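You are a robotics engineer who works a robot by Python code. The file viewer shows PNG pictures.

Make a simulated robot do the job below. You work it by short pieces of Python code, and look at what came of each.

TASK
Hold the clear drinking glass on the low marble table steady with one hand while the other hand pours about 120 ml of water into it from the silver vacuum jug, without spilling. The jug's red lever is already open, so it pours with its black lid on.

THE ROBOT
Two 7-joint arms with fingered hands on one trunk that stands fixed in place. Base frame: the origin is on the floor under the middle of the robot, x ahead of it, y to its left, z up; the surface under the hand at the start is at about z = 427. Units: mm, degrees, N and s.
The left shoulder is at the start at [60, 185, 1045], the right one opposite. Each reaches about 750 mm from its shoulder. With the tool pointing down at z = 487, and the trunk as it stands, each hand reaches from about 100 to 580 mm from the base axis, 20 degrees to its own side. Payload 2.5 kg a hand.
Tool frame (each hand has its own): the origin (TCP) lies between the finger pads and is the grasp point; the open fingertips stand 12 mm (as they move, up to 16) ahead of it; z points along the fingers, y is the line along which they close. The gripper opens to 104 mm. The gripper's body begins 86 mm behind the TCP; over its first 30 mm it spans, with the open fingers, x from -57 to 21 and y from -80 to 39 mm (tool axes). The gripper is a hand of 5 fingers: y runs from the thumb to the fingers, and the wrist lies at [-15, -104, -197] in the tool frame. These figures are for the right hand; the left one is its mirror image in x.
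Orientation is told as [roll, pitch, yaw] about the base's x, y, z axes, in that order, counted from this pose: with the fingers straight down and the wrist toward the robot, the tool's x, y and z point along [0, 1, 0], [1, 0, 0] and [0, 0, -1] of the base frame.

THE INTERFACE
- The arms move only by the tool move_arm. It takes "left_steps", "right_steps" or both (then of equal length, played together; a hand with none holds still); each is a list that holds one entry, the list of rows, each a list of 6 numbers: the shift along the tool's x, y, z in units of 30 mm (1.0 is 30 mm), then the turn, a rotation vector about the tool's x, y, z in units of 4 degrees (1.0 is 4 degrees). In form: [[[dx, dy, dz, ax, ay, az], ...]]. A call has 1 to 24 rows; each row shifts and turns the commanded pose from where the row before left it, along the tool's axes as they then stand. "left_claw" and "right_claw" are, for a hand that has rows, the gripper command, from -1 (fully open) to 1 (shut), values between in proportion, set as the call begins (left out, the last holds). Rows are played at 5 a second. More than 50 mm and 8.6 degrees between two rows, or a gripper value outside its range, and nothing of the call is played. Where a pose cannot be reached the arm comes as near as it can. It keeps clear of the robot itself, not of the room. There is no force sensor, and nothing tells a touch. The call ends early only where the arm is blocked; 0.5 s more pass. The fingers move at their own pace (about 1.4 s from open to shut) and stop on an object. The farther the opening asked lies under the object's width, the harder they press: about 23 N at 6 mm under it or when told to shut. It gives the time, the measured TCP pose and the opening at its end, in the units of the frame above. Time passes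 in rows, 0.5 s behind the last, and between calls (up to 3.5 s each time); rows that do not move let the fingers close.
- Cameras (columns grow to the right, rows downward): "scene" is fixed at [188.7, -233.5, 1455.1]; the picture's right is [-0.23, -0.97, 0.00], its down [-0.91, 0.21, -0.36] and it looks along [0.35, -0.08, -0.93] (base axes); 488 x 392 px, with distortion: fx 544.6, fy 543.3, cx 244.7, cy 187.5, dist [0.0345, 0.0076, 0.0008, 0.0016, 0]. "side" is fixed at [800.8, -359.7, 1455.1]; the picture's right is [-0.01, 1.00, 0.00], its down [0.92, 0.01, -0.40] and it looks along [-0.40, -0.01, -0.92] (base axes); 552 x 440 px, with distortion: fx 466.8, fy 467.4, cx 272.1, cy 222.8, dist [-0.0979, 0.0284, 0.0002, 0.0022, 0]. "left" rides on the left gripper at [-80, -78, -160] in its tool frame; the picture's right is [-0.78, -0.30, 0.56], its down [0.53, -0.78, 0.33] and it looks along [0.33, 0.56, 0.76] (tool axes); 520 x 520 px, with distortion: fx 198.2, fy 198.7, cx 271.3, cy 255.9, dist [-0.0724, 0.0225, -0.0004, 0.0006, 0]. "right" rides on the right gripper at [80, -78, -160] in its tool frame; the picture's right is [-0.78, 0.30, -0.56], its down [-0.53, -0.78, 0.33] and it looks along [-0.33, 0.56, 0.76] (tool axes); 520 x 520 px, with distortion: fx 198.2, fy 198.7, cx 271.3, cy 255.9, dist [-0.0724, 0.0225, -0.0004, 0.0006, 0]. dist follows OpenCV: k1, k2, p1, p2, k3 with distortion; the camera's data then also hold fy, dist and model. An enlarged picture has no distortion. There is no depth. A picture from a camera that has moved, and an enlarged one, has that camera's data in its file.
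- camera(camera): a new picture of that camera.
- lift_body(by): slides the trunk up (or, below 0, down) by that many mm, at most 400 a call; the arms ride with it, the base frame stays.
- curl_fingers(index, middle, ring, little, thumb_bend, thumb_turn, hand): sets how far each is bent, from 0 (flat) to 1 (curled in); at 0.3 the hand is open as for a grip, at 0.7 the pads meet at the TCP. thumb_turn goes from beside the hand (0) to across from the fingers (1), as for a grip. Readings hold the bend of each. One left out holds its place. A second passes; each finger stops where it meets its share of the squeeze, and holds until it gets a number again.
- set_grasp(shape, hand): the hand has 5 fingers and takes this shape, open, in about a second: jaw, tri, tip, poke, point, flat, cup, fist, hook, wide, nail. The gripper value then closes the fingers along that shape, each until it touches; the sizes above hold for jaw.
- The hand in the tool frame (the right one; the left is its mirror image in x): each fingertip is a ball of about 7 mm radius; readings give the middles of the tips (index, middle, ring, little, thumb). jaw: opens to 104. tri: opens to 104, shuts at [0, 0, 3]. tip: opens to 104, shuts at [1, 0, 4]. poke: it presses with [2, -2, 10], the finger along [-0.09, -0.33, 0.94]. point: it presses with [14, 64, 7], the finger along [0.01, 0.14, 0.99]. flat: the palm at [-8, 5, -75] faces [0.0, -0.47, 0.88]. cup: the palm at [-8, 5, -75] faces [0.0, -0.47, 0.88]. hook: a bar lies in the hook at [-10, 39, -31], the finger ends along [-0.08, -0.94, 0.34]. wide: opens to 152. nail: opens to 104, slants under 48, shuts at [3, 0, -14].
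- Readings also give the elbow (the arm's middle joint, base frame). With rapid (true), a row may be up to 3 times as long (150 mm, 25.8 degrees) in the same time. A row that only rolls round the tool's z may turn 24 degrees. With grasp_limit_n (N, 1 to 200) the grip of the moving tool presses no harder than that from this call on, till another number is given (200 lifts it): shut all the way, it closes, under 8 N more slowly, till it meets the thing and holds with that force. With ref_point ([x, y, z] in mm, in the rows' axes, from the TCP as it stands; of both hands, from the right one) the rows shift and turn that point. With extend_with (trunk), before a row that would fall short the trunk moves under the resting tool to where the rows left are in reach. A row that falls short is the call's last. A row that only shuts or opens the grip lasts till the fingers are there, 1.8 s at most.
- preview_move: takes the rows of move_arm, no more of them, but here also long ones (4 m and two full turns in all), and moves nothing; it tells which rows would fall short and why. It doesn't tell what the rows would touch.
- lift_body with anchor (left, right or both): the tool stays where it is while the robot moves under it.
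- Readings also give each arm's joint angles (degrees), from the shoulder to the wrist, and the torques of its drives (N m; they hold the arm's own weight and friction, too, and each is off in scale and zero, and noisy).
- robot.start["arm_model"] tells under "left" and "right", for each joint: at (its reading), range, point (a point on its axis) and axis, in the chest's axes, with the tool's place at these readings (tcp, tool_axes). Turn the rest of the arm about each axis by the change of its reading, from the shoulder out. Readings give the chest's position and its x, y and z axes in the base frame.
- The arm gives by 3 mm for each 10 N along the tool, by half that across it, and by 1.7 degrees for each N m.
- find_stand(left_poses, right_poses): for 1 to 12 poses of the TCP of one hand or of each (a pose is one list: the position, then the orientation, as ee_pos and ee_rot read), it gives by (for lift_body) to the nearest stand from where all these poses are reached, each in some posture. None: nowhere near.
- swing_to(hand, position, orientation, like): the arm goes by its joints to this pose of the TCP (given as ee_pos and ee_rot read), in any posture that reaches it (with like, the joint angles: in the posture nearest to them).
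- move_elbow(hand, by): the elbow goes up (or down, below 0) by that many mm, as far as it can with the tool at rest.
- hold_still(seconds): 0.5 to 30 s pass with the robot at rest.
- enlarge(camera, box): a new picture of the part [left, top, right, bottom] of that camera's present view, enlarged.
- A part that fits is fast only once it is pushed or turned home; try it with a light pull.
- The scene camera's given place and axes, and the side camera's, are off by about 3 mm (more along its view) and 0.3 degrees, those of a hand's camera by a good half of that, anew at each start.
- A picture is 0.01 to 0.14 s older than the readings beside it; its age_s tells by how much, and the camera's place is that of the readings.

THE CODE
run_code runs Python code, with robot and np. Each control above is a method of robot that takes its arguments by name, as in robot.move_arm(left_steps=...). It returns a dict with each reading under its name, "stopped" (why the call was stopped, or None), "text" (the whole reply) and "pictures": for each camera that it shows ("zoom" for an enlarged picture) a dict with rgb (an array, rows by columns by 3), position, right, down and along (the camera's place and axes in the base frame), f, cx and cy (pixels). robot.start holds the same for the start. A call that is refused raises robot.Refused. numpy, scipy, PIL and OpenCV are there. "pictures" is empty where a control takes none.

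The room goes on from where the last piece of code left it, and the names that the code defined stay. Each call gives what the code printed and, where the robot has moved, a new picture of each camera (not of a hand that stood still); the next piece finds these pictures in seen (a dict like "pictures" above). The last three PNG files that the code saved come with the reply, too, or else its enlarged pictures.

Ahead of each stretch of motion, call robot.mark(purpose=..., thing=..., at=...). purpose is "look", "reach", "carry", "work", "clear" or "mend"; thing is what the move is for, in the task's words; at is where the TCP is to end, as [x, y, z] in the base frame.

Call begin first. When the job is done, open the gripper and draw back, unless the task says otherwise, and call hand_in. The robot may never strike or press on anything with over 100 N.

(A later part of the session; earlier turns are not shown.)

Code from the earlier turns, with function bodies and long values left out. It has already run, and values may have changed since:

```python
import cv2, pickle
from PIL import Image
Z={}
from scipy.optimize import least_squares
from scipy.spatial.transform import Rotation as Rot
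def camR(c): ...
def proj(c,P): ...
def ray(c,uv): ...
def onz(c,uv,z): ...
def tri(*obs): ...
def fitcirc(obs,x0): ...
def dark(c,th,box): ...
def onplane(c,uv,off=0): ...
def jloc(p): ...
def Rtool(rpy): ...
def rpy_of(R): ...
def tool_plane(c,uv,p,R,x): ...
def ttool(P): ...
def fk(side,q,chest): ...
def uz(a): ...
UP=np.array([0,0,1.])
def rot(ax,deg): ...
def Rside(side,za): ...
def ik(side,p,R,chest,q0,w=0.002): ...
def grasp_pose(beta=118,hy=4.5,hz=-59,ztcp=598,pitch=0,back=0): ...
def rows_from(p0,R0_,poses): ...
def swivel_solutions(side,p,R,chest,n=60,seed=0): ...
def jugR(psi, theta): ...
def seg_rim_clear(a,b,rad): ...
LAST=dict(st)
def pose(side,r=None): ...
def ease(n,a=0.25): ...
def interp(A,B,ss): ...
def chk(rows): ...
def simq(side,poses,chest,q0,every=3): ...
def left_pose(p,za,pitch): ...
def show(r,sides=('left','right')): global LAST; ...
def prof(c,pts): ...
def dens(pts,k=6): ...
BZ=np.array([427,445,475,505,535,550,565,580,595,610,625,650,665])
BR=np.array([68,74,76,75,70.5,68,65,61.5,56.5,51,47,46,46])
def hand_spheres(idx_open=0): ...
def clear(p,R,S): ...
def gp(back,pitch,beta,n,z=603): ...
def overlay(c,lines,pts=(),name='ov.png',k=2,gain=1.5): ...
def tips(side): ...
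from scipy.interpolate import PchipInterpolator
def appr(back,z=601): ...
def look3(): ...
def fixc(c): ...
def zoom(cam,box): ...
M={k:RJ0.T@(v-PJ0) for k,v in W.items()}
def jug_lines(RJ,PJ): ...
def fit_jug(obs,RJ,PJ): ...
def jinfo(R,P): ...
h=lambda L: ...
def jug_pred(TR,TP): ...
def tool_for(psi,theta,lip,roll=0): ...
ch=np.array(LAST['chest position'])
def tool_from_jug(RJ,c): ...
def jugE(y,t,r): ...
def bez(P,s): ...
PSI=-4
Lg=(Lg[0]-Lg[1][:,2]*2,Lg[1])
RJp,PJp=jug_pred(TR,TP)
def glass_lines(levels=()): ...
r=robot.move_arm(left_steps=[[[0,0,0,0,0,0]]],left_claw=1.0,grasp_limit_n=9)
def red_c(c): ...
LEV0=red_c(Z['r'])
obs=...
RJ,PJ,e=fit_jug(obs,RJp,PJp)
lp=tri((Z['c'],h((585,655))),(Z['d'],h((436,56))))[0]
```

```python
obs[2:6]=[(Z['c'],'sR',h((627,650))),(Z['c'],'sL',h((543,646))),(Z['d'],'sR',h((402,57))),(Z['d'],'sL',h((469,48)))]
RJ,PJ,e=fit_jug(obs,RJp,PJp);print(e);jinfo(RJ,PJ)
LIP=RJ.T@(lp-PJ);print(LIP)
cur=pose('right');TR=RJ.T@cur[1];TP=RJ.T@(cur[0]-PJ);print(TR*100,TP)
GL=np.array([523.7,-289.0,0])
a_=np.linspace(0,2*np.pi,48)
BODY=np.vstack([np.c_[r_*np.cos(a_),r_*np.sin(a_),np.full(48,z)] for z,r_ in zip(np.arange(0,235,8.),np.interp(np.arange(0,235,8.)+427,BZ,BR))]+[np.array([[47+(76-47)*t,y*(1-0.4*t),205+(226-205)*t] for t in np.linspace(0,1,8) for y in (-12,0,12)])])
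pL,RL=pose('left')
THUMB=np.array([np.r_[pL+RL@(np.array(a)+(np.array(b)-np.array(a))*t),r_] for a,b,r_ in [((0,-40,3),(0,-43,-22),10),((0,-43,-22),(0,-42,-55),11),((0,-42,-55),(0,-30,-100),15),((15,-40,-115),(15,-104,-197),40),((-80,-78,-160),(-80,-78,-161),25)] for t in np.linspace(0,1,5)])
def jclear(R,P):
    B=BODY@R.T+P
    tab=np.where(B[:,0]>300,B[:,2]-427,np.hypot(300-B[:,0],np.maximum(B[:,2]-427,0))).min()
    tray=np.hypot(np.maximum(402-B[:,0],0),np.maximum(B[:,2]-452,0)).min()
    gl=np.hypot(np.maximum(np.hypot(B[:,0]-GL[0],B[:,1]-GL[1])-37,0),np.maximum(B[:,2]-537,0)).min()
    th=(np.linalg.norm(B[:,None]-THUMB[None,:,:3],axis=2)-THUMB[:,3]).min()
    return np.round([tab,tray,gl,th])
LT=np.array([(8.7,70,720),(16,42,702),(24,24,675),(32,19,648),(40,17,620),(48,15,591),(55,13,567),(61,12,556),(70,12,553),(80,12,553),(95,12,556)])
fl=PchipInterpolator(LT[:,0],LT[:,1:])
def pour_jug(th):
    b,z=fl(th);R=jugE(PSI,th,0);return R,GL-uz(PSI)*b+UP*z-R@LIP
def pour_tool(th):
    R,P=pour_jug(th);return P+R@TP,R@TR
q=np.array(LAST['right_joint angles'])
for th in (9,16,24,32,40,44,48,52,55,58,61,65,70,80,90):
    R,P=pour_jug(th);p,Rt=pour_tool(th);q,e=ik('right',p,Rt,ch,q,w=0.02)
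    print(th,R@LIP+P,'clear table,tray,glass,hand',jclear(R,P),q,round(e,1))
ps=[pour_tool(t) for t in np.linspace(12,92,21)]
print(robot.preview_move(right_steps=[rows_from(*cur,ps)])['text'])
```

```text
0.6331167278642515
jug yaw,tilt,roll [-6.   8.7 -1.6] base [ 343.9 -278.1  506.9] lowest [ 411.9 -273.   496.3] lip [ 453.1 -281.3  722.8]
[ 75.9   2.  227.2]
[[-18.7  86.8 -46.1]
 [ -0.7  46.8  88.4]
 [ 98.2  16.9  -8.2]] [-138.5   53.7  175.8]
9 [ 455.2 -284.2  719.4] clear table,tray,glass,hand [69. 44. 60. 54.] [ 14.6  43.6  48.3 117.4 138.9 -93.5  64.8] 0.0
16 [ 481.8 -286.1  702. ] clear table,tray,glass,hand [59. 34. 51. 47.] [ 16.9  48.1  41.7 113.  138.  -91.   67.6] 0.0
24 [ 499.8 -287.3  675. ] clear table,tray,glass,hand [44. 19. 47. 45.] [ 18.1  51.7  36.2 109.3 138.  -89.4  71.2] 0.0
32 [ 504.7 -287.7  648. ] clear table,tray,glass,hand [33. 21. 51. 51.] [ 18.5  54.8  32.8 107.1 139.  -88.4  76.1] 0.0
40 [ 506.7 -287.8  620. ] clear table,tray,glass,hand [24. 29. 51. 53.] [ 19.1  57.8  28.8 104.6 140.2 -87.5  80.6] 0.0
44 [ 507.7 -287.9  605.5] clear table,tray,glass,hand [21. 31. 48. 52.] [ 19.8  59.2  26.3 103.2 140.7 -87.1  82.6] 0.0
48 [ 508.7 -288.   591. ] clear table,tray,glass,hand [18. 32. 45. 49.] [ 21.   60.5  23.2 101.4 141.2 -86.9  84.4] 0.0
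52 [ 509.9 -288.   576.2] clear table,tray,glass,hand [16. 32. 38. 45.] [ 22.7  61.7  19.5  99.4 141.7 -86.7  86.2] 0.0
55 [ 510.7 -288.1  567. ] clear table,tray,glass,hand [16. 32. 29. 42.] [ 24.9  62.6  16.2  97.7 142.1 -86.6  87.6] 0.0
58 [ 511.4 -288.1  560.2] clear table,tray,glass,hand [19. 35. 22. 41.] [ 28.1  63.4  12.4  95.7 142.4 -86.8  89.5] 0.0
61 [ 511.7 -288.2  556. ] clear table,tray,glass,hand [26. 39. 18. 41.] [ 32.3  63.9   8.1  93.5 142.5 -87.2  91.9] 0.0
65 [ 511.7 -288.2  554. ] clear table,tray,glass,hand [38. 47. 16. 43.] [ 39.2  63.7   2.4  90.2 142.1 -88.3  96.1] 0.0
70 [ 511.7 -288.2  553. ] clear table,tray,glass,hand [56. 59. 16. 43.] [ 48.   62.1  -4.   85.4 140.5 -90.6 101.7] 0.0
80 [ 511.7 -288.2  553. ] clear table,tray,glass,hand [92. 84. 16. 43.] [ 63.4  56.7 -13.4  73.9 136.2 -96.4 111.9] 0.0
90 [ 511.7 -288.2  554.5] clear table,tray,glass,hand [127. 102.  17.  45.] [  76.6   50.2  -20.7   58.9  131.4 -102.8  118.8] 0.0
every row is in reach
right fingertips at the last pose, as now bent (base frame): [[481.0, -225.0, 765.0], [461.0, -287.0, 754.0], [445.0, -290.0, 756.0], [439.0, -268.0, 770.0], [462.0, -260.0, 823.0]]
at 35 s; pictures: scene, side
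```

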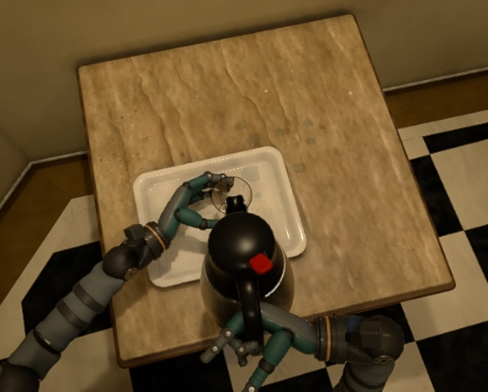

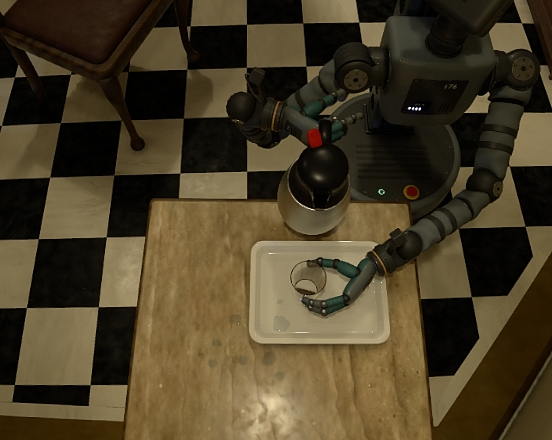

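```python
TH=8.7
def tilt_to(th,n,corr=True):
    global TH
    cur=pose('right');p0,R0_=pour_tool(TH);off=cur[0]-p0;dR=Rot.from_matrix(cur[1]@R0_.T).as_rotvec()
    ps=[]
    for s in (ease(n) if n>2 else np.arange(1,n+1)/n):
        p,R=pour_tool(TH+(th-TH)*s);k=(1-s) if corr else 1
        ps.append((p+off*k,Rot.from_rotvec(dR*k).as_matrix()@R))
    rr=rows_from(*cur,ps);r=robot.move_arm(right_steps=[rr]);TH=th
    global LAST;LAST=r
    return r
def look_pour():
    RJp,PJp=jug_pred(TR,TP);jinfo(RJp,PJp);print('LIP',RJp@LIP+PJp)
    Z['r']=zoom('right',[270,50,520,300]);print('lever',red_c(Z['r']),LEV0)
    Z['a']=zoom('left',[220,200,520,500]);Z['b']=zoom('side',[245,185,375,320]);Z['c']=zoom('scene',[165,150,315,330])
    for k in 'abc': overlay(Z[k],jug_lines(RJp,PJp),[RJp@LIP+PJp],f'ov_{k}.png')
    return RJp,PJp
robot.mark(purpose="work",thing="silver vacuum jug",at=[float(v) for v in pour_tool(68)[0]])
r=tilt_to(40,16);show(r)
RJp,PJp=look_pour()
```

```text
t 38.8 stopped None chest [3.7, -1.4, 635.3]
left [524.9, -287.3, 503.2] [-81.4, 3.2, -7.4] w 61.8 q [59.0, -8.8, -62.1, 58.0, 62.8, -16.6, 71.0] elb [287.7, 125.2, 503.9]
   tq [11.33, -4.83, 3.8, 5.66, 0.06, 1.67, -0.02] bend [0.45, 0.45, 0.47, 0.5, 0.47, 0.99] tips [[-6.3, 38.9, 3.7], [11.2, 38.8, 4.1], [26.4, 38.1, -0.1], [43.2, 35.6, -11.8], [-1.5, -38.5, 3.0]]
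right [315.6, -223.5, 718.2] [104.9, 25.0, 26.8] w 56.3 q [18.9, 58.0, 28.8, 105.2, 140.0, -86.8, 80.1] elb [120.1, -419.1, 512.1]
   tq [10.69, 7.16, 7.35, 0.67, 2.1, 2.77, -0.78] bend [0.61, 0.99, 0.98, 0.83, 0.34, 0.98] tips [[6.6, 10.5, 6.0], [-9.5, -8.6, -56.3], [-24.9, -13.0, -59.3], [-30.0, -21.4, -29.6], [0.6, -59.6, 2.0]]
jug yaw,tilt,roll [-4.2 39.7  0.2] base [ 306.  -276.1  494.4] lowest [ 359.  -280.   450.3] lip [ 510.1 -290.   623.6]
LIP [ 509.  -289.7  620.9]
lever [ 68.4 138.9] [ 96.8 135. ]
at 39 s; pictures: scene, right, side, ov_a.png, ov_b.png, ov_c.png
```

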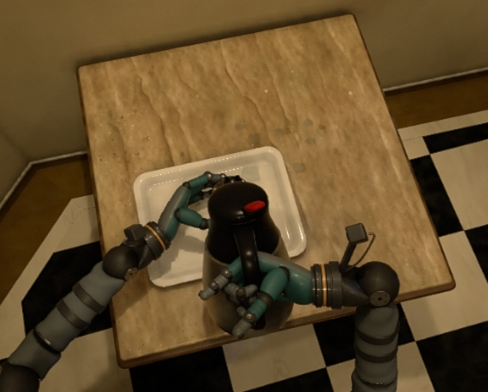

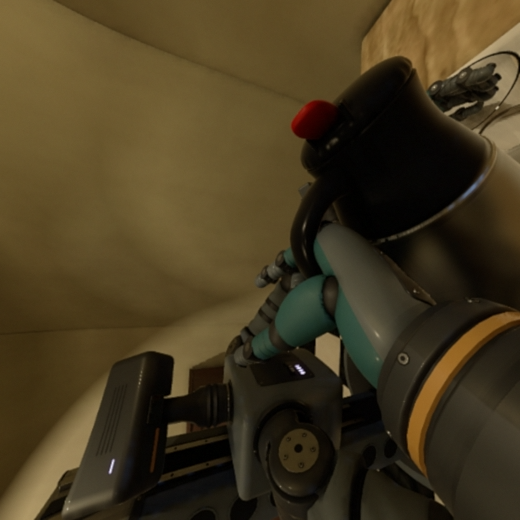

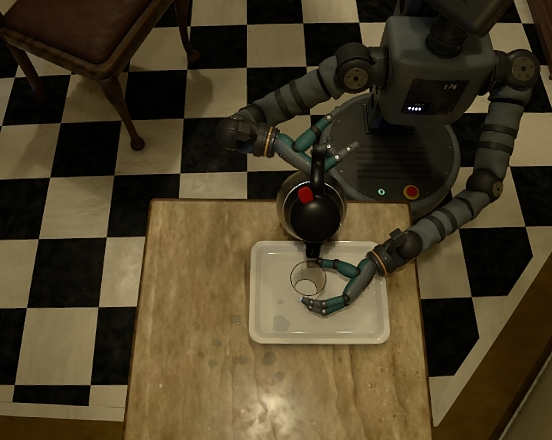

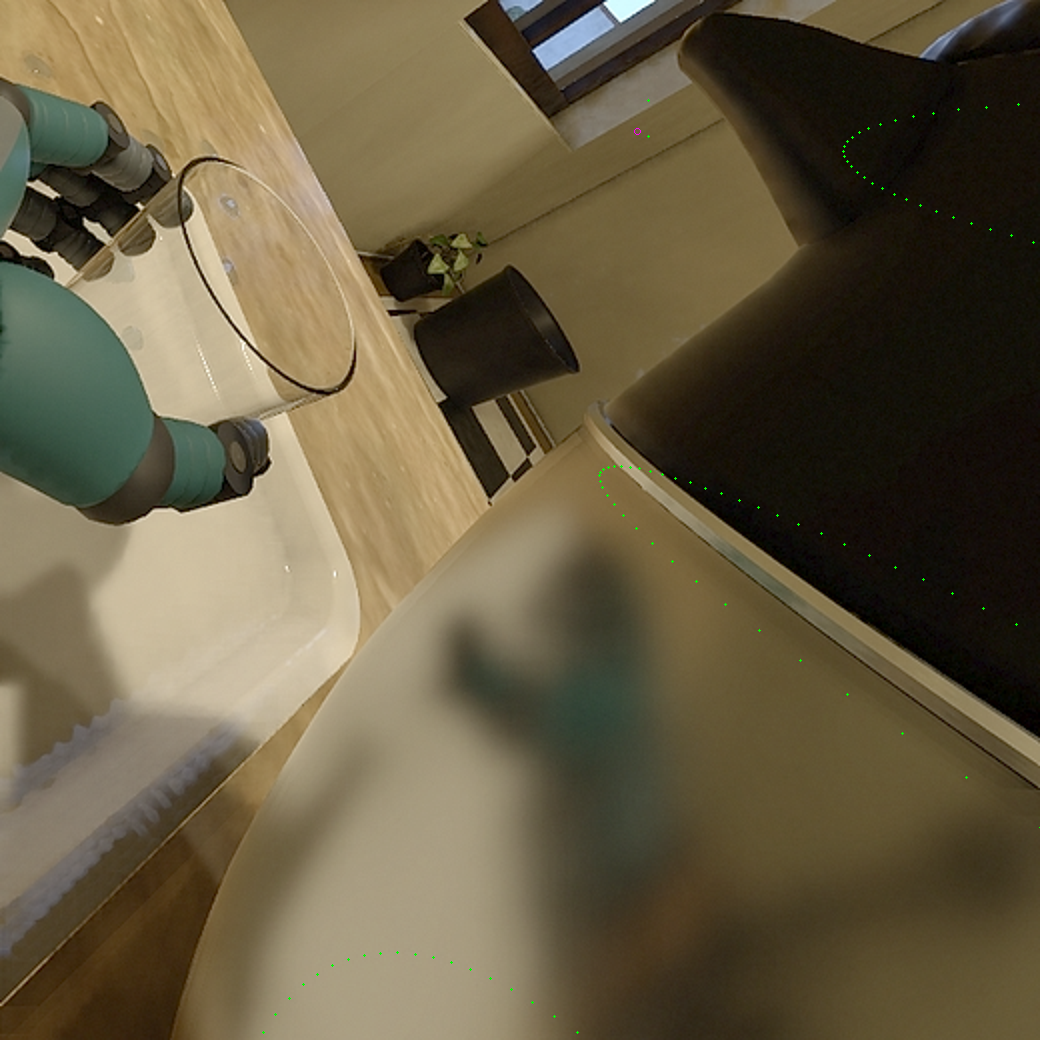

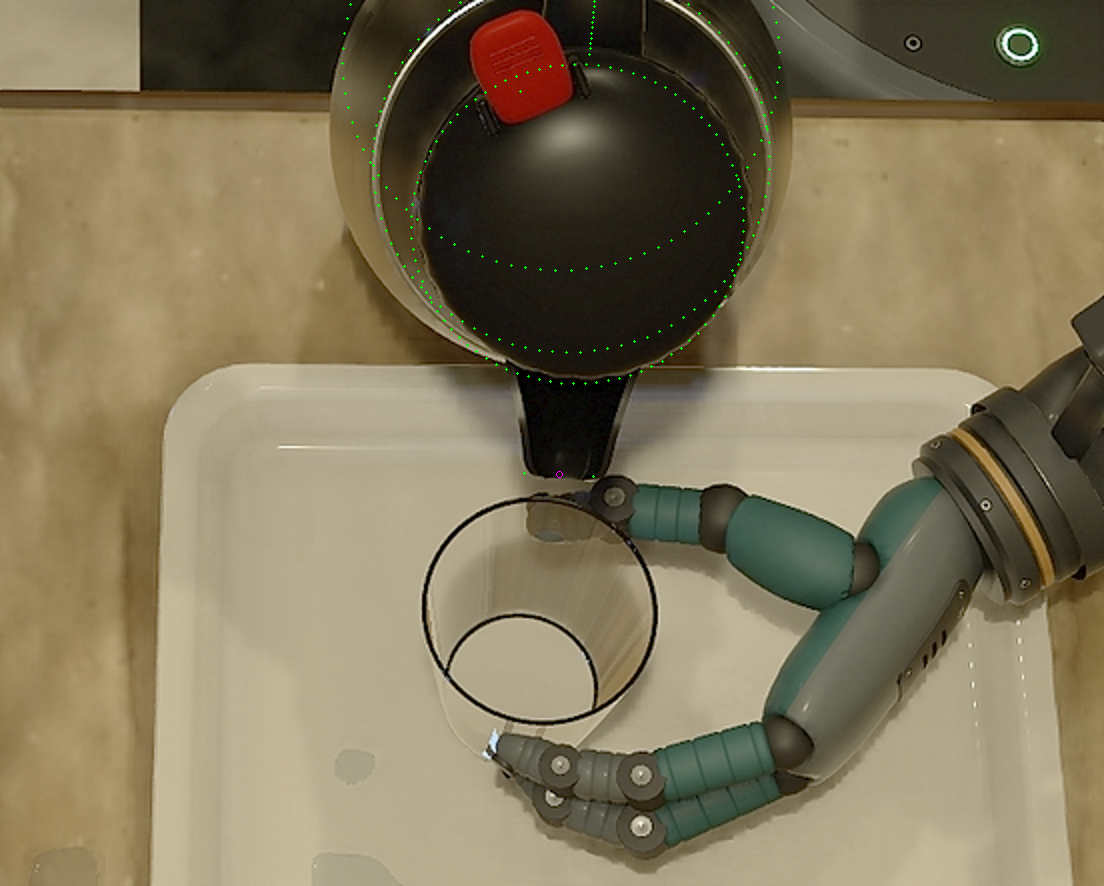

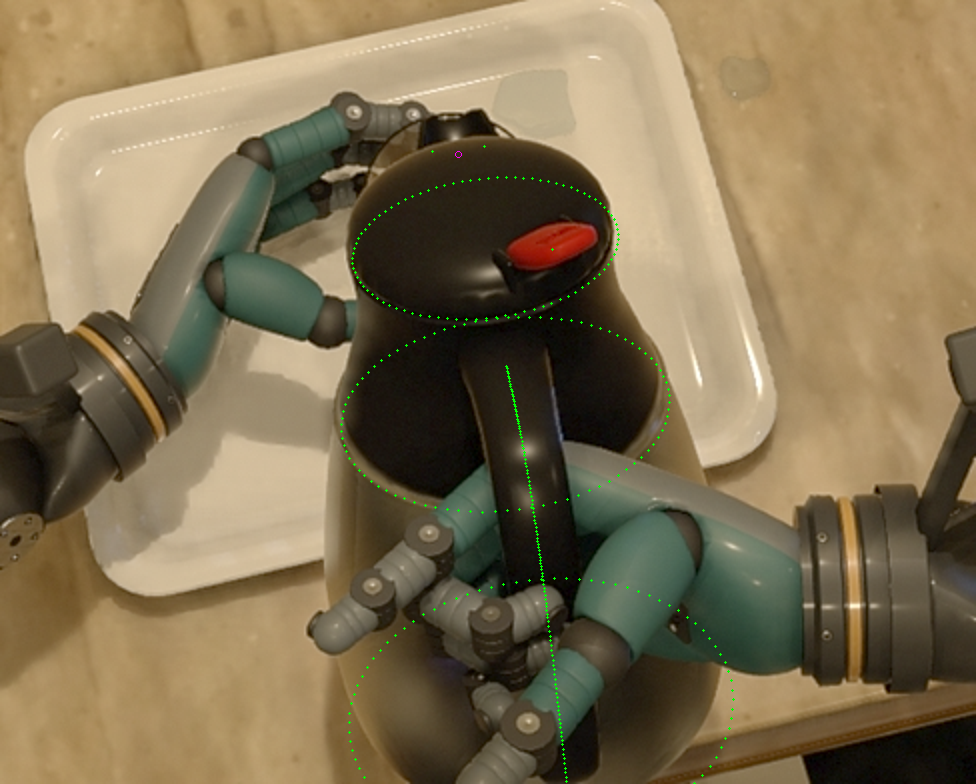

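```python
rb=h([(540,496),(424,608),(656,612),(542,722),(456,530),(622,527),(458,690),(624,690)])
gfit=least_squares(lambda x:[np.hypot(*(onz(Z['b'],u,536.5)[:2]-x[:2]))-x[2] for u in rb],[524,-289,36]).x;print(gfit)
GL=np.r_[gfit[:2],0]
ra=h([(205,158),(180,195),(195,262),(240,330),(290,376),(330,391),(354,352),(340,285),(300,220),(250,175)])
def adj(c,x):
    c=dict(c);Q=Rot.from_rotvec(x[:3]/200).as_matrix()
    for k in ('right','down','along'): c[k]=Q@c[k]
    c['position']=c['position']+x[3:6];return c
def resl(x):
    c=adj(Z['a'],x);q=proj(c,GL+np.c_[gfit[2]*np.cos(np.linspace(0,6.283,1500)),gfit[2]*np.sin(np.linspace(0,6.283,1500)),np.full(1500,536.5)])
    r=[]
    for u in ra:
        i=np.argmin(np.linalg.norm(q-u,axis=1));t=q[(i+3)%1499]-q[i-3];t/=np.linalg.norm(t);r.append(((u[0]-q[i,0])*t[1]-(u[1]-q[i,1])*t[0])*0.5)
    return np.r_[r,x*0.15]
s=least_squares(resl,np.zeros(6));print(s.x,s.fun)
LC={k:adj(Z['a'],s.x)[k] for k in ('position','right','down','along')}
_zoom0=zoom
def zoom(cam,box):
    c=fixc(robot.enlarge(camera=cam,box=[int(b) for b in box])["pictures"]["zoom"])
    if cam=='left' and LC: c.update(LC)
    return c
Z['a'].update(LC)
M['lip']=np.array([76,1.5,227.3])
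obs=[(Z['b'],'lever',red_c(Z['b']) if red_c(Z['b'])[0]<400 else h((521,66))),(Z['c'],'lever',red_c(Z['c'])),(Z['b'],'sR',h((604,474))),(Z['b'],'sL',h((527,472))),(Z['c'],'sR',h((427,117))),(Z['c'],'sL',h((480,110))),(Z['a'],'sR',h((716,13))),(Z['a'],'lip',h((682,52))),
 (Z['b'],'ring',h([(376,170),(400,70),(460,10),(400,270),(480,352),(770,160),(740,55)])),(Z['a'],'ring',h([(592,420),(700,528),(850,641),(1030,760)])),(Z['c'],'ring',h([(342,410),(360,465),(420,495),(665,380),(640,450)]))]
RJ,PJ,e=fit_jug(obs,RJp,PJp);print(e);jinfo(RJ,PJ);print(RJ@LIP+PJ,jclear(RJ,PJ))
for k in 'abc': overlay(Z[k],jug_lines(RJ,PJ)+glass_lines((487,)),[RJ@LIP+PJ],f'ov_{k}.png')
```

```text
[ 523.8 -289.2   36.6]
[-0.4 -2.7 -1.3 -2.4  2.4  2.5] [ 0.2  0.  -0.4  0.3  0.4 -0.1  0.4 -0.3 -0.3  0.4 -0.1 -0.4 -0.2 -0.4  0.4  0.4]
1.6995319100094137
jug yaw,tilt,roll [-3.9 32.8 -0.6] base [ 327.2 -280.3  485.2] lowest [ 385.1 -284.3  447.8] lip [ 514.5 -289.1  638. ]
[ 513.8 -288.9  635.1] [21.  8. 39. 40.]
at 39 s; pictures: ov_a.png, ov_b.png, ov_c.png
```

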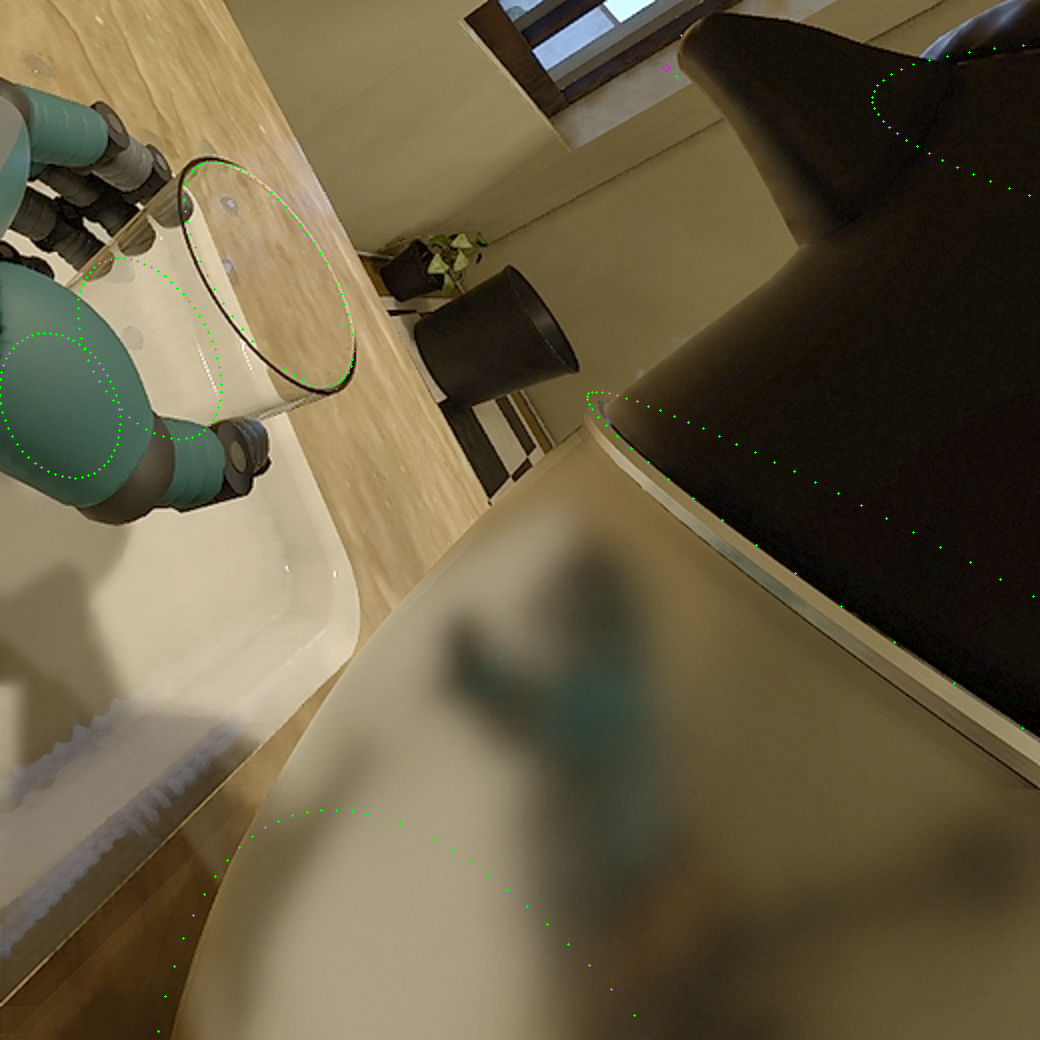

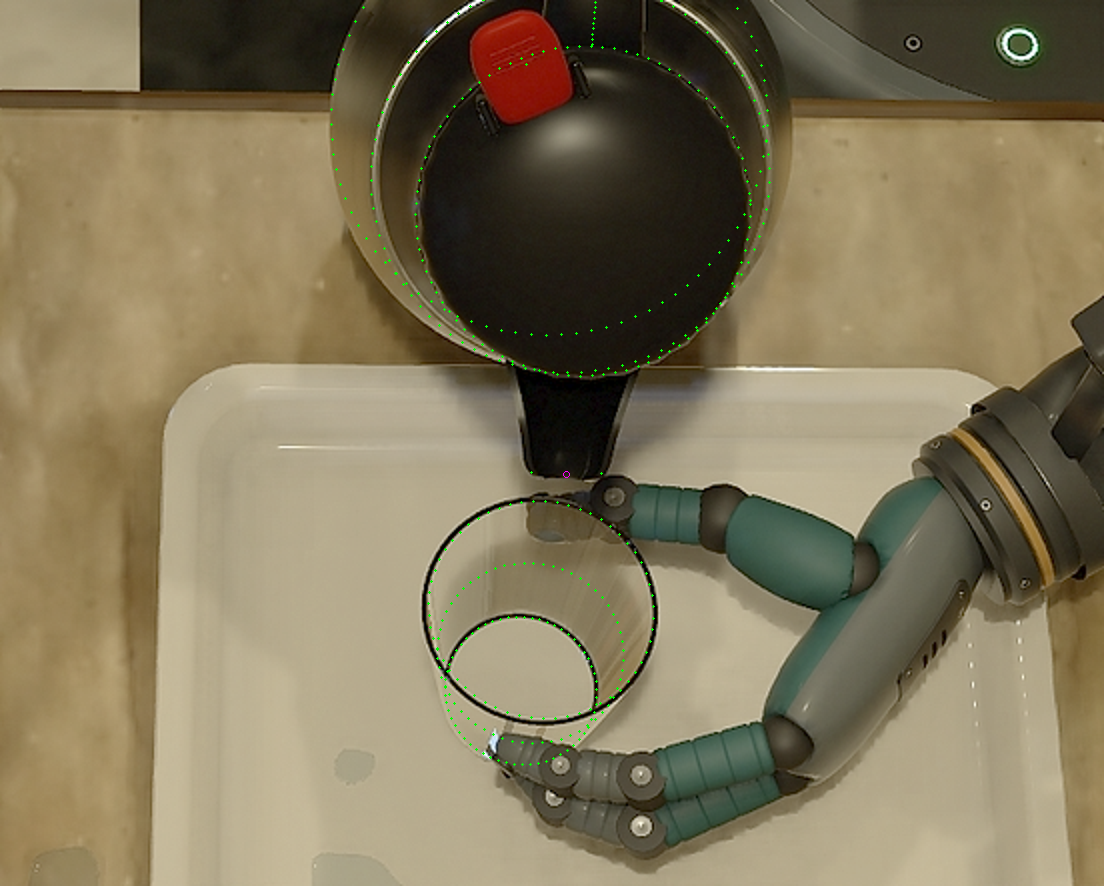

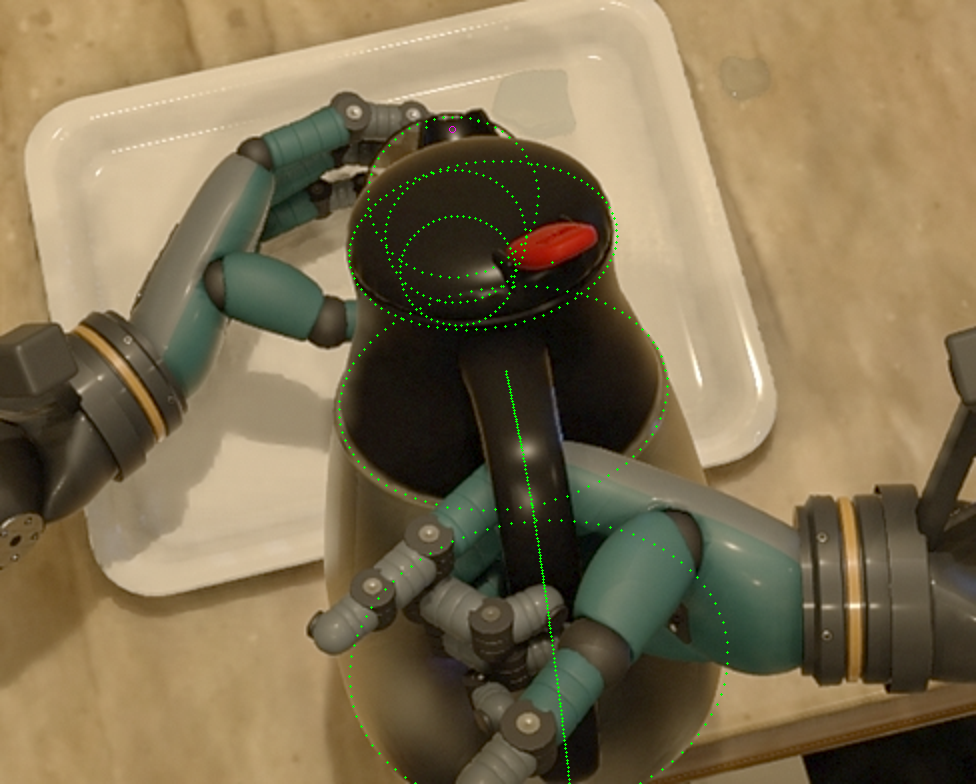

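```python
print('sR side+scene',tri((Z['b'],h((604,474))),(Z['c'],h((427,117)))),'side+left',tri((Z['b'],h((604,474))),(Z['a'],h((716,13)))),'model',RJ@M['sR']+PJ)
print('lip side+left',tri((Z['b'],h((566,478))),(Z['a'],h((682,52)))))
obs2=[o for o in obs if o[0] is not Z['a']]
R2,P2,e=fit_jug(obs2,RJ,PJ);print(e);jinfo(R2,P2)
cur=pose('right');TR=R2.T@cur[1];TP=R2.T@(cur[0]-P2)
TH=Rot.from_matrix(R2).as_euler('ZYX',degrees=True)[1];print(TH)
LT=np.array([(8.7,70,722),(16,42,704),(24,26,678),(32,21,650),(40,20,622),(48,18,593),(55,16,569),(61,14,557),(70,13,553),(80,13,553),(95,13,556)])
fl=PchipInterpolator(LT[:,0],LT[:,1:])
r=tilt_to(50,10);show(r,['right'])
def look_pour():
    RJp,PJp=jug_pred(TR,TP);jinfo(RJp,PJp);print('LIP',RJp@LIP+PJp)
    Z['r']=zoom('right',[270,50,520,300]);print('lever',red_c(Z['r']),LEV0)
    Z['a']=zoom('left',[220,200,520,500]);Z['b']=zoom('side',[245,185,375,320]);Z['c']=zoom('scene',[165,150,315,330])
    for k in 'abc': overlay(Z[k],jug_lines(RJp,PJp),[RJp@LIP+PJp],f'ov_{k}.png')
    return RJp,PJp
RJp,PJp=look_pour()
```

```text
sR side+scene (array([ 516.9, -279.6,  644. ]), [0.8, 0.8]) side+left (array([ 516.2, -279.2,  644.9]), [1.2, 1.2]) model [ 515.  -279.2  639.1]
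lip side+left (array([ 515.7, -289.3,  638.7]), [0.8, 0.8])
0.8857897057850806
jug yaw,tilt,roll [-3.9 33.8  0.5] base [ 326.4 -276.8  492.3] lowest [ 383.6 -280.8  454. ] lip [ 516.1 -289.9  641.9]
33.76245147455057
t 41.1 stopped None chest [3.6, -1.4, 635.3]
right [334.8, -223.8, 719.1] [115.1, 38.7, 32.7] w 56.3 q [20.7, 64.0, 21.2, 101.4, 143.7, -85.9, 90.1] elb [115.8, -430.8, 538.2]
   tq [10.72, 7.89, 7.6, -0.19, 2.34, 2.53, -0.44] bend [0.61, 0.99, 0.99, 0.85, 0.34, 0.98] tips [[6.6, 10.5, 6.0], [-10.2, -8.3, -57.4], [-24.2, -11.8, -60.8], [-29.7, -22.6, -33.0], [0.6, -59.6, 2.0]]
jug yaw,tilt,roll [-3.8 49.9  0. ] base [ 282.6 -274.3  498.4] lowest [ 326.9 -277.2  445.6] lip [ 506.6 -287.3  589.1]
LIP [ 505.  -287.1  586.5]
lever [ 47.3 146.4] [ 96.8 135. ]
at 41 s; pictures: scene, right, side, ov_a.png, ov_b.png, ov_c.png
```

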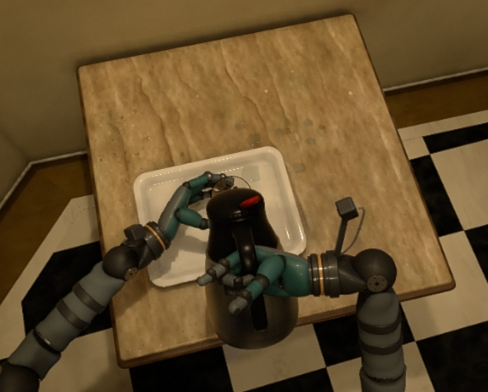

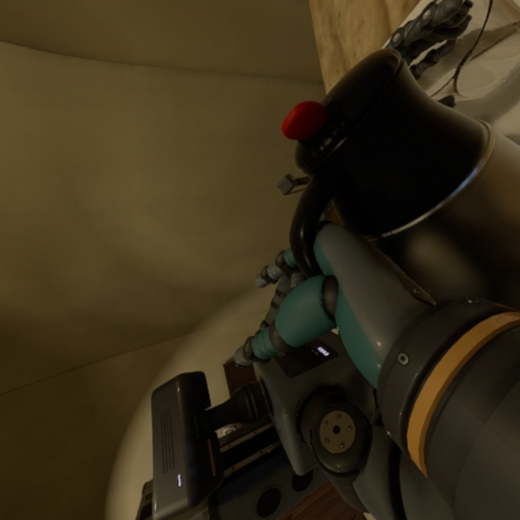

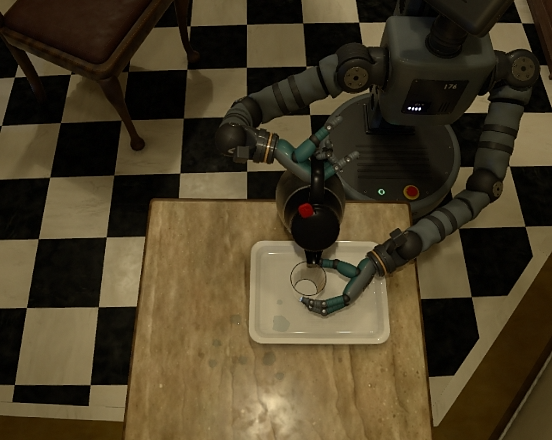

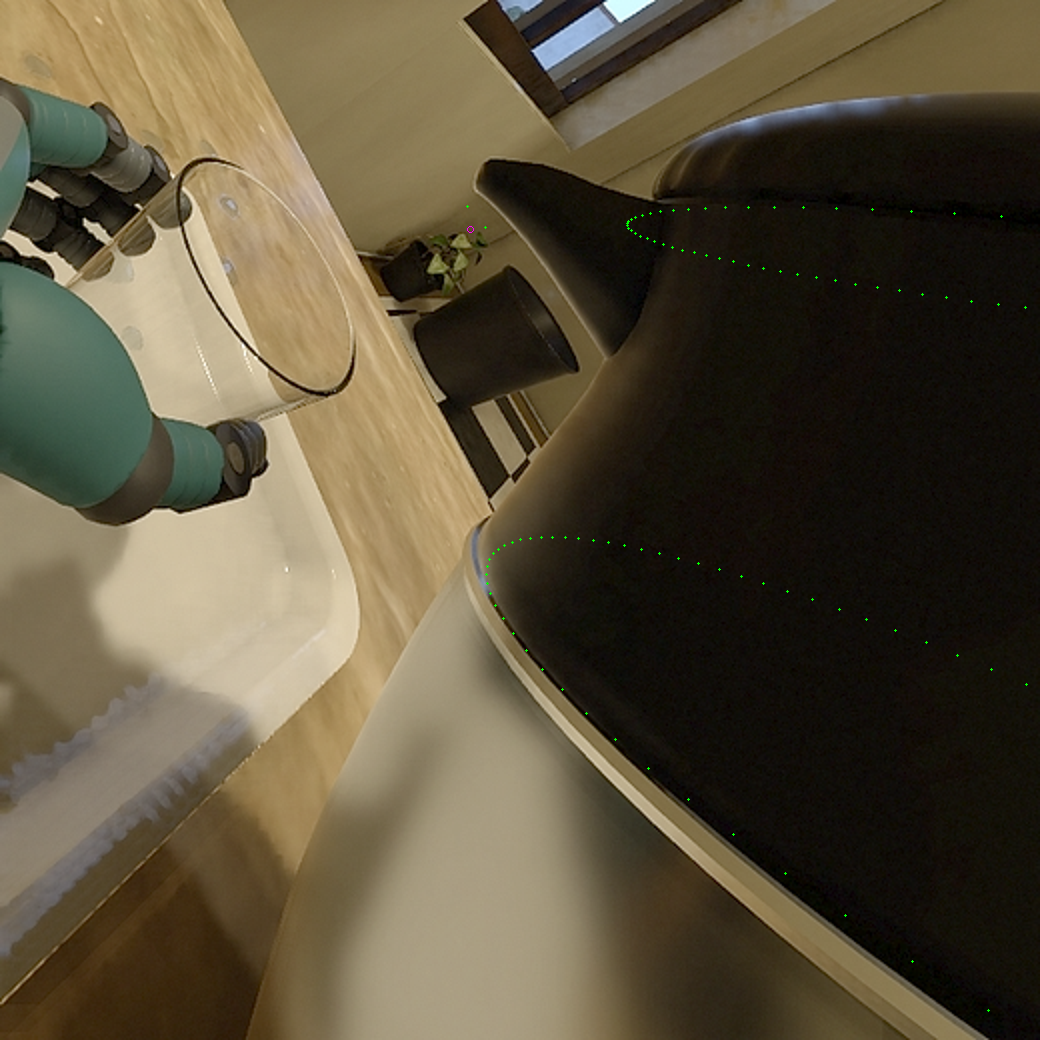

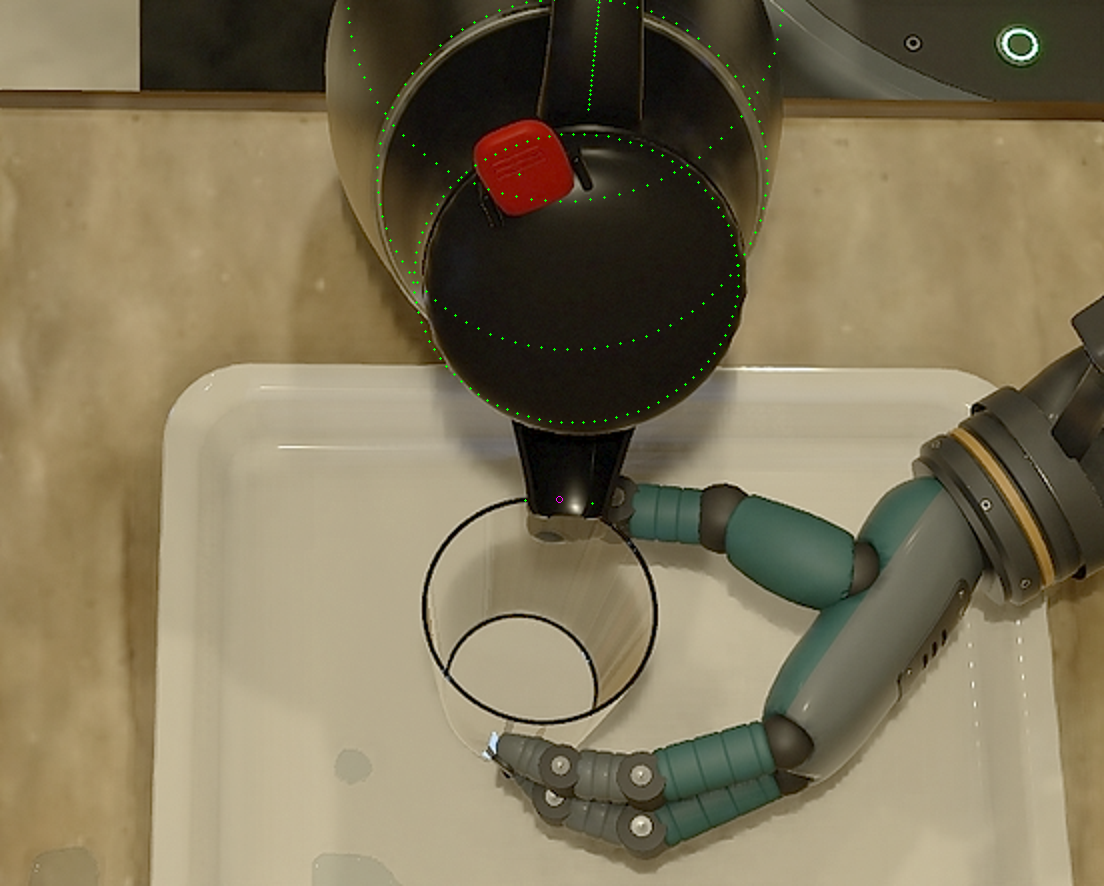

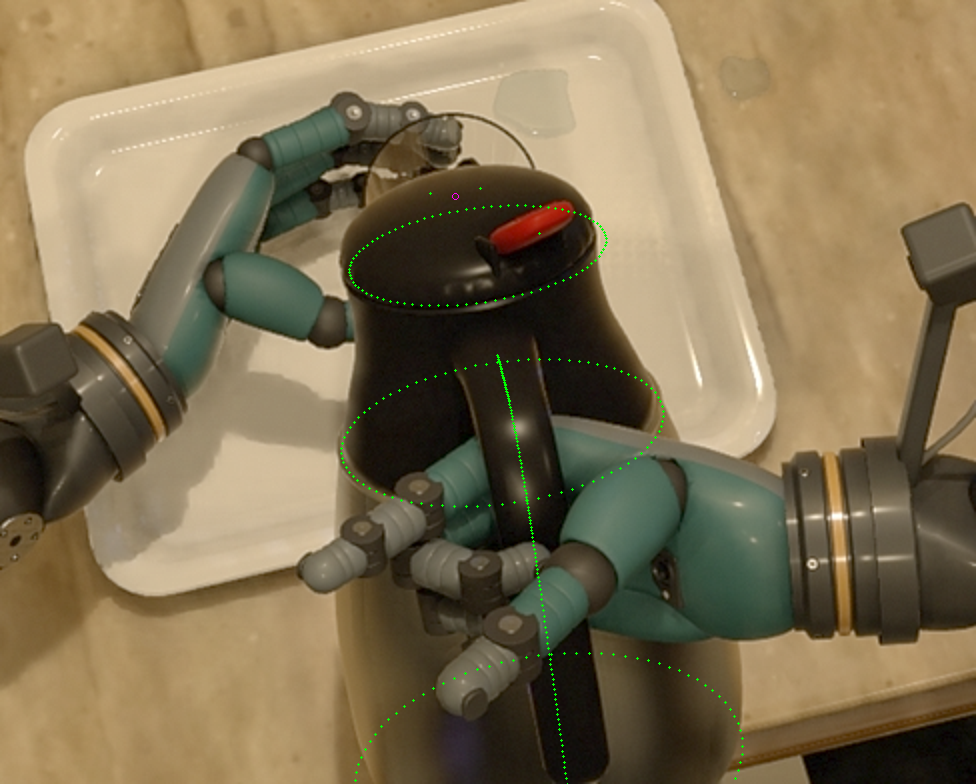

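```python
print('lip',tri((Z['b'],h((566,516))),(Z['a'],h((477,186)))))
M['lip']=np.array([76,1.5,226.5])
obs=[(Z['b'],'lever',h((524,167))),(Z['c'],'lever',red_c(Z['c'])),(Z['b'],'sR',h((603,518))),(Z['b'],'sL',h((530,513))),(Z['a'],'sR',h((492,160))),(Z['a'],'lip',h((477,186))),
 (Z['b'],'ring',h([(381,200),(400,105),(460,35),(530,9),(680,22),(740,85),(764,180),(400,280)])),(Z['c'],'ring',h([(340,440),(360,482),(660,410)])),(Z['c'],'htip',h((577,783)))]
RJ,PJ,e=fit_jug(obs,RJp,PJp);print(e);jinfo(RJ,PJ);print(RJ@LIP+PJ,jclear(RJ,PJ))
REFa=zoom('left',[235,220,400,385]);REFb=zoom('side',[262,243,354,320])
Image.fromarray(REFa['rgb']).save('ra.png');Image.fromarray(REFb['rgb']).save('rb.png')
```

```text
lip (array([ 512.3, -285.5,  593.1]), [0.2, 0.2])
0.999363124427256
jug yaw,tilt,roll [-2.9 47.1 -0.3] base [ 293.5 -277.9  496.5] lowest [ 340.4 -280.2  446. ] lip [ 512.9 -285.6  598.2]
[ 511.5 -285.4  595.6] [20. 31. 44. 48.]
at 41 s; pictures: ra.png, rb.png
```

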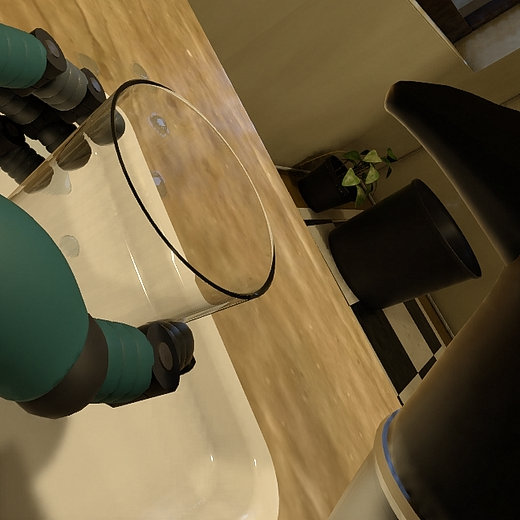

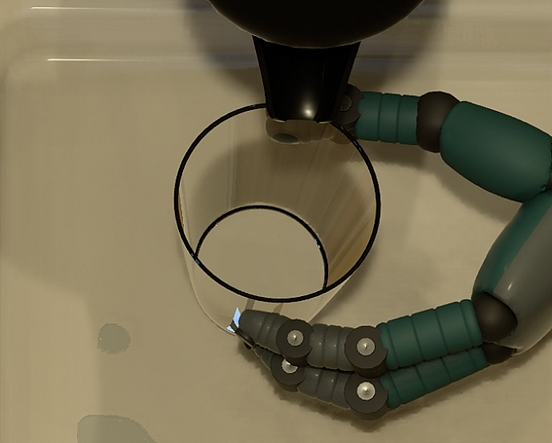

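```python
cur=pose('right');lipm=np.array([512.3,-285.5,593.6]);PJ=lipm-RJ@LIP
TR=RJ.T@cur[1];TP=RJ.T@(cur[0]-PJ);TH=47.1
LT=np.array([(8.7,70,722),(16,42,704),(24,26,678),(32,21,650),(40,19,622),(47,16,594),(55,16,567),(61,15,555),(70,14,552),(80,14,552),(95,14,555)])
fl=PchipInterpolator(LT[:,0],LT[:,1:])
BA=[235,220,400,385];BB=[262,243,354,320]
def hp(c):
    g=cv2.cvtColor(c['rgb'],cv2.COLOR_RGB2GRAY).astype(np.float32);g=np.log(g+20)
    return cv2.GaussianBlur(g,(0,0),1.5)-cv2.GaussianBlur(g,(0,0),7)
mA=np.zeros((520,520),np.uint8);cv2.fillPoly(mA,[np.array([(135,130),(175,125),(225,180),(255,245),(240,280),(200,260),(150,200)]),np.array([(110,180),(135,215),(185,285),(110,305),(85,235)])],1)
mB=np.zeros((443,552),np.uint8);cv2.ellipse(mB,(262,255),(52,36),0,0,360,1,-1)
def metric(a,b,pa,pb):
    da=np.abs(hp(a)-hp(pa))[mA>0];db=np.abs(hp(b)-hp(pb))[mB>0]
    return int((da>0.035).sum()),int((db>0.035).sum())
def lip_px(c):
    # tip of the dark spout in the side picture
    g=cv2.GaussianBlur(c['rgb'].astype(np.float32).mean(2),(0,0),1);m=(g<32).astype(np.uint8);m=cv2.morphologyEx(m,cv2.MORPH_OPEN,np.ones((9,9),np.uint8))
    m[:,340:]=0;m[260:]=0;v,u=np.nonzero(m);vm=v.max();k=v>vm-14;return (u[k].min()+u[k].max())/2,vm
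LOG=[]
def sheet(idx,name='sheet.png'):
    ims=[np.hstack([cv2.resize(LOG[i][2]['rgb'],(443,443)),LOG[i][3]['rgb']]) for i in idx]
    Image.fromarray(np.vstack(ims)).save(name)
pa,pb=REFa,REFb
for th in (49.5,52,54.5,57):
    r=tilt_to(th,2)
    a=zoom('left',BA);b=zoom('side',BB);m=metric(a,b,pa,pb);LOG.append((th,r['t'],a,b,m));pa,pb=a,b
    print(th,r['t'],r['stopped'],m,r['right_joint torques'],lip_px(b))
    if m[0]>60 or m[1]>40 or r['stopped']: break
sheet([-1]);show(r,['right'])
```

```text
49.5 41.9 None (105, 437) [10.57, 7.42, 7.56, 0.13, 2.29, 2.36, -0.45] (np.float64(300.5), np.int64(126))
t 41.9 stopped None chest [3.2, -2.8, 633.7]
right [337.1, -222.9, 717.0] [117.4, 40.3, 32.6] w 56.0 q [18.3, 64.3, 22.9, 102.7, 143.5, -84.0, 92.6] elb [108.1, -430.7, 535.4]
   tq [10.57, 7.42, 7.56, 0.13, 2.29, 2.36, -0.45] bend [0.61, 1.0, 0.99, 0.85, 0.34, 0.98] tips [[6.6, 10.5, 6.0], [-10.0, -7.8, -57.3], [-24.7, -10.2, -61.2], [-29.7, -22.6, -33.0], [0.6, -59.6, 2.0]]
at 42 s; pictures: scene, side, sheet.png
```

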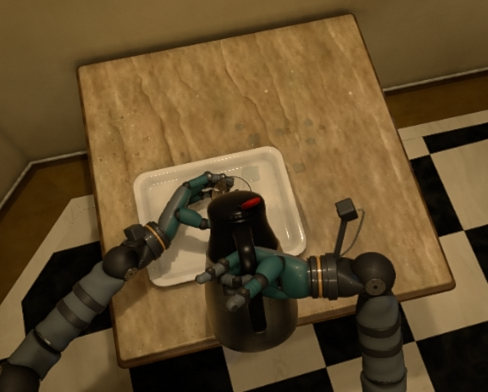

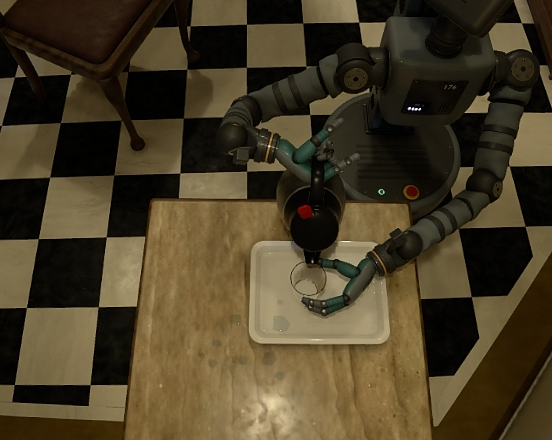

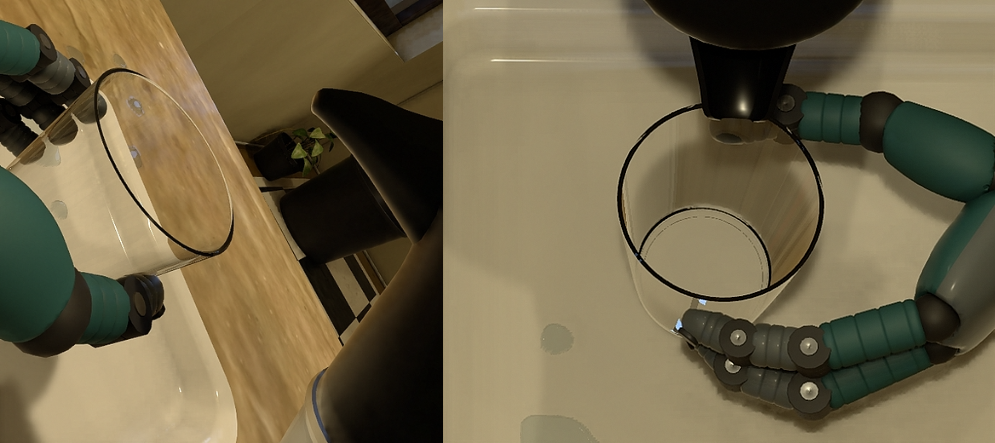

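```python
def lip3(a,b):
    # lip: leftmost dark point of the spout in the left picture + tip in the side picture
    u,v=lip_px(b)
    return u,v
def steps(ths,ta=120,tb=120):
    global pa,pb
    for th in ths:
        r=tilt_to(th,2)
        a=zoom('left',BA);b=zoom('side',BB);m=metric(a,b,pa,pb);LOG.append((th,r['t'],a,b,m));pa,pb=a,b
        print(th,r['t'],r['stopped'],m,r['right_joint torques'],lip_px(b))
        if m[0]>ta or m[1]>tb or r['stopped']: break
    sheet([-1]);show(r,['right'])
    RJp,PJp=jug_pred(TR,TP);print('pred lip',RJp@LIP+PJp,proj(a,RJp@LIP+PJp)*443/520,proj(b,RJp@LIP+PJp)+[443,0])
steps((52,54.5,57))
```

```text
52 42.8 None (2, 36) [9.77, 8.13, 8.01, -0.19, 2.41, 2.3, -0.33] (np.float64(309.5), np.int64(134))
54.5 43.6 None (23, 3503) [11.07, 8.03, 8.0, -0.22, 2.37, 2.34, -0.38] (np.float64(312.5), np.int64(148))
t 43.6 stopped None chest [3.2, -2.8, 633.7]
right [348.0, -223.4, 715.6] [121.0, 44.6, 35.7] w 55.9 q [22.4, 67.2, 16.0, 99.7, 145.2, -84.1, 94.3] elb [117.1, -435.9, 552.1]
   tq [11.07, 8.03, 8.0, -0.22, 2.37, 2.34, -0.38] bend [0.62, 0.99, 1.0, 0.85, 0.34, 0.98] tips [[6.6, 10.5, 6.0], [-9.6, -7.7, -56.2], [-23.8, -9.6, -62.7], [-29.4, -23.4, -34.0], [0.6, -59.6, 2.0]]
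pred lip [ 506.9 -287.   568.1] [[267.2 148.6]] [[732.5 127.3]]
at 44 s; pictures: scene, right, side, sheet.png
```

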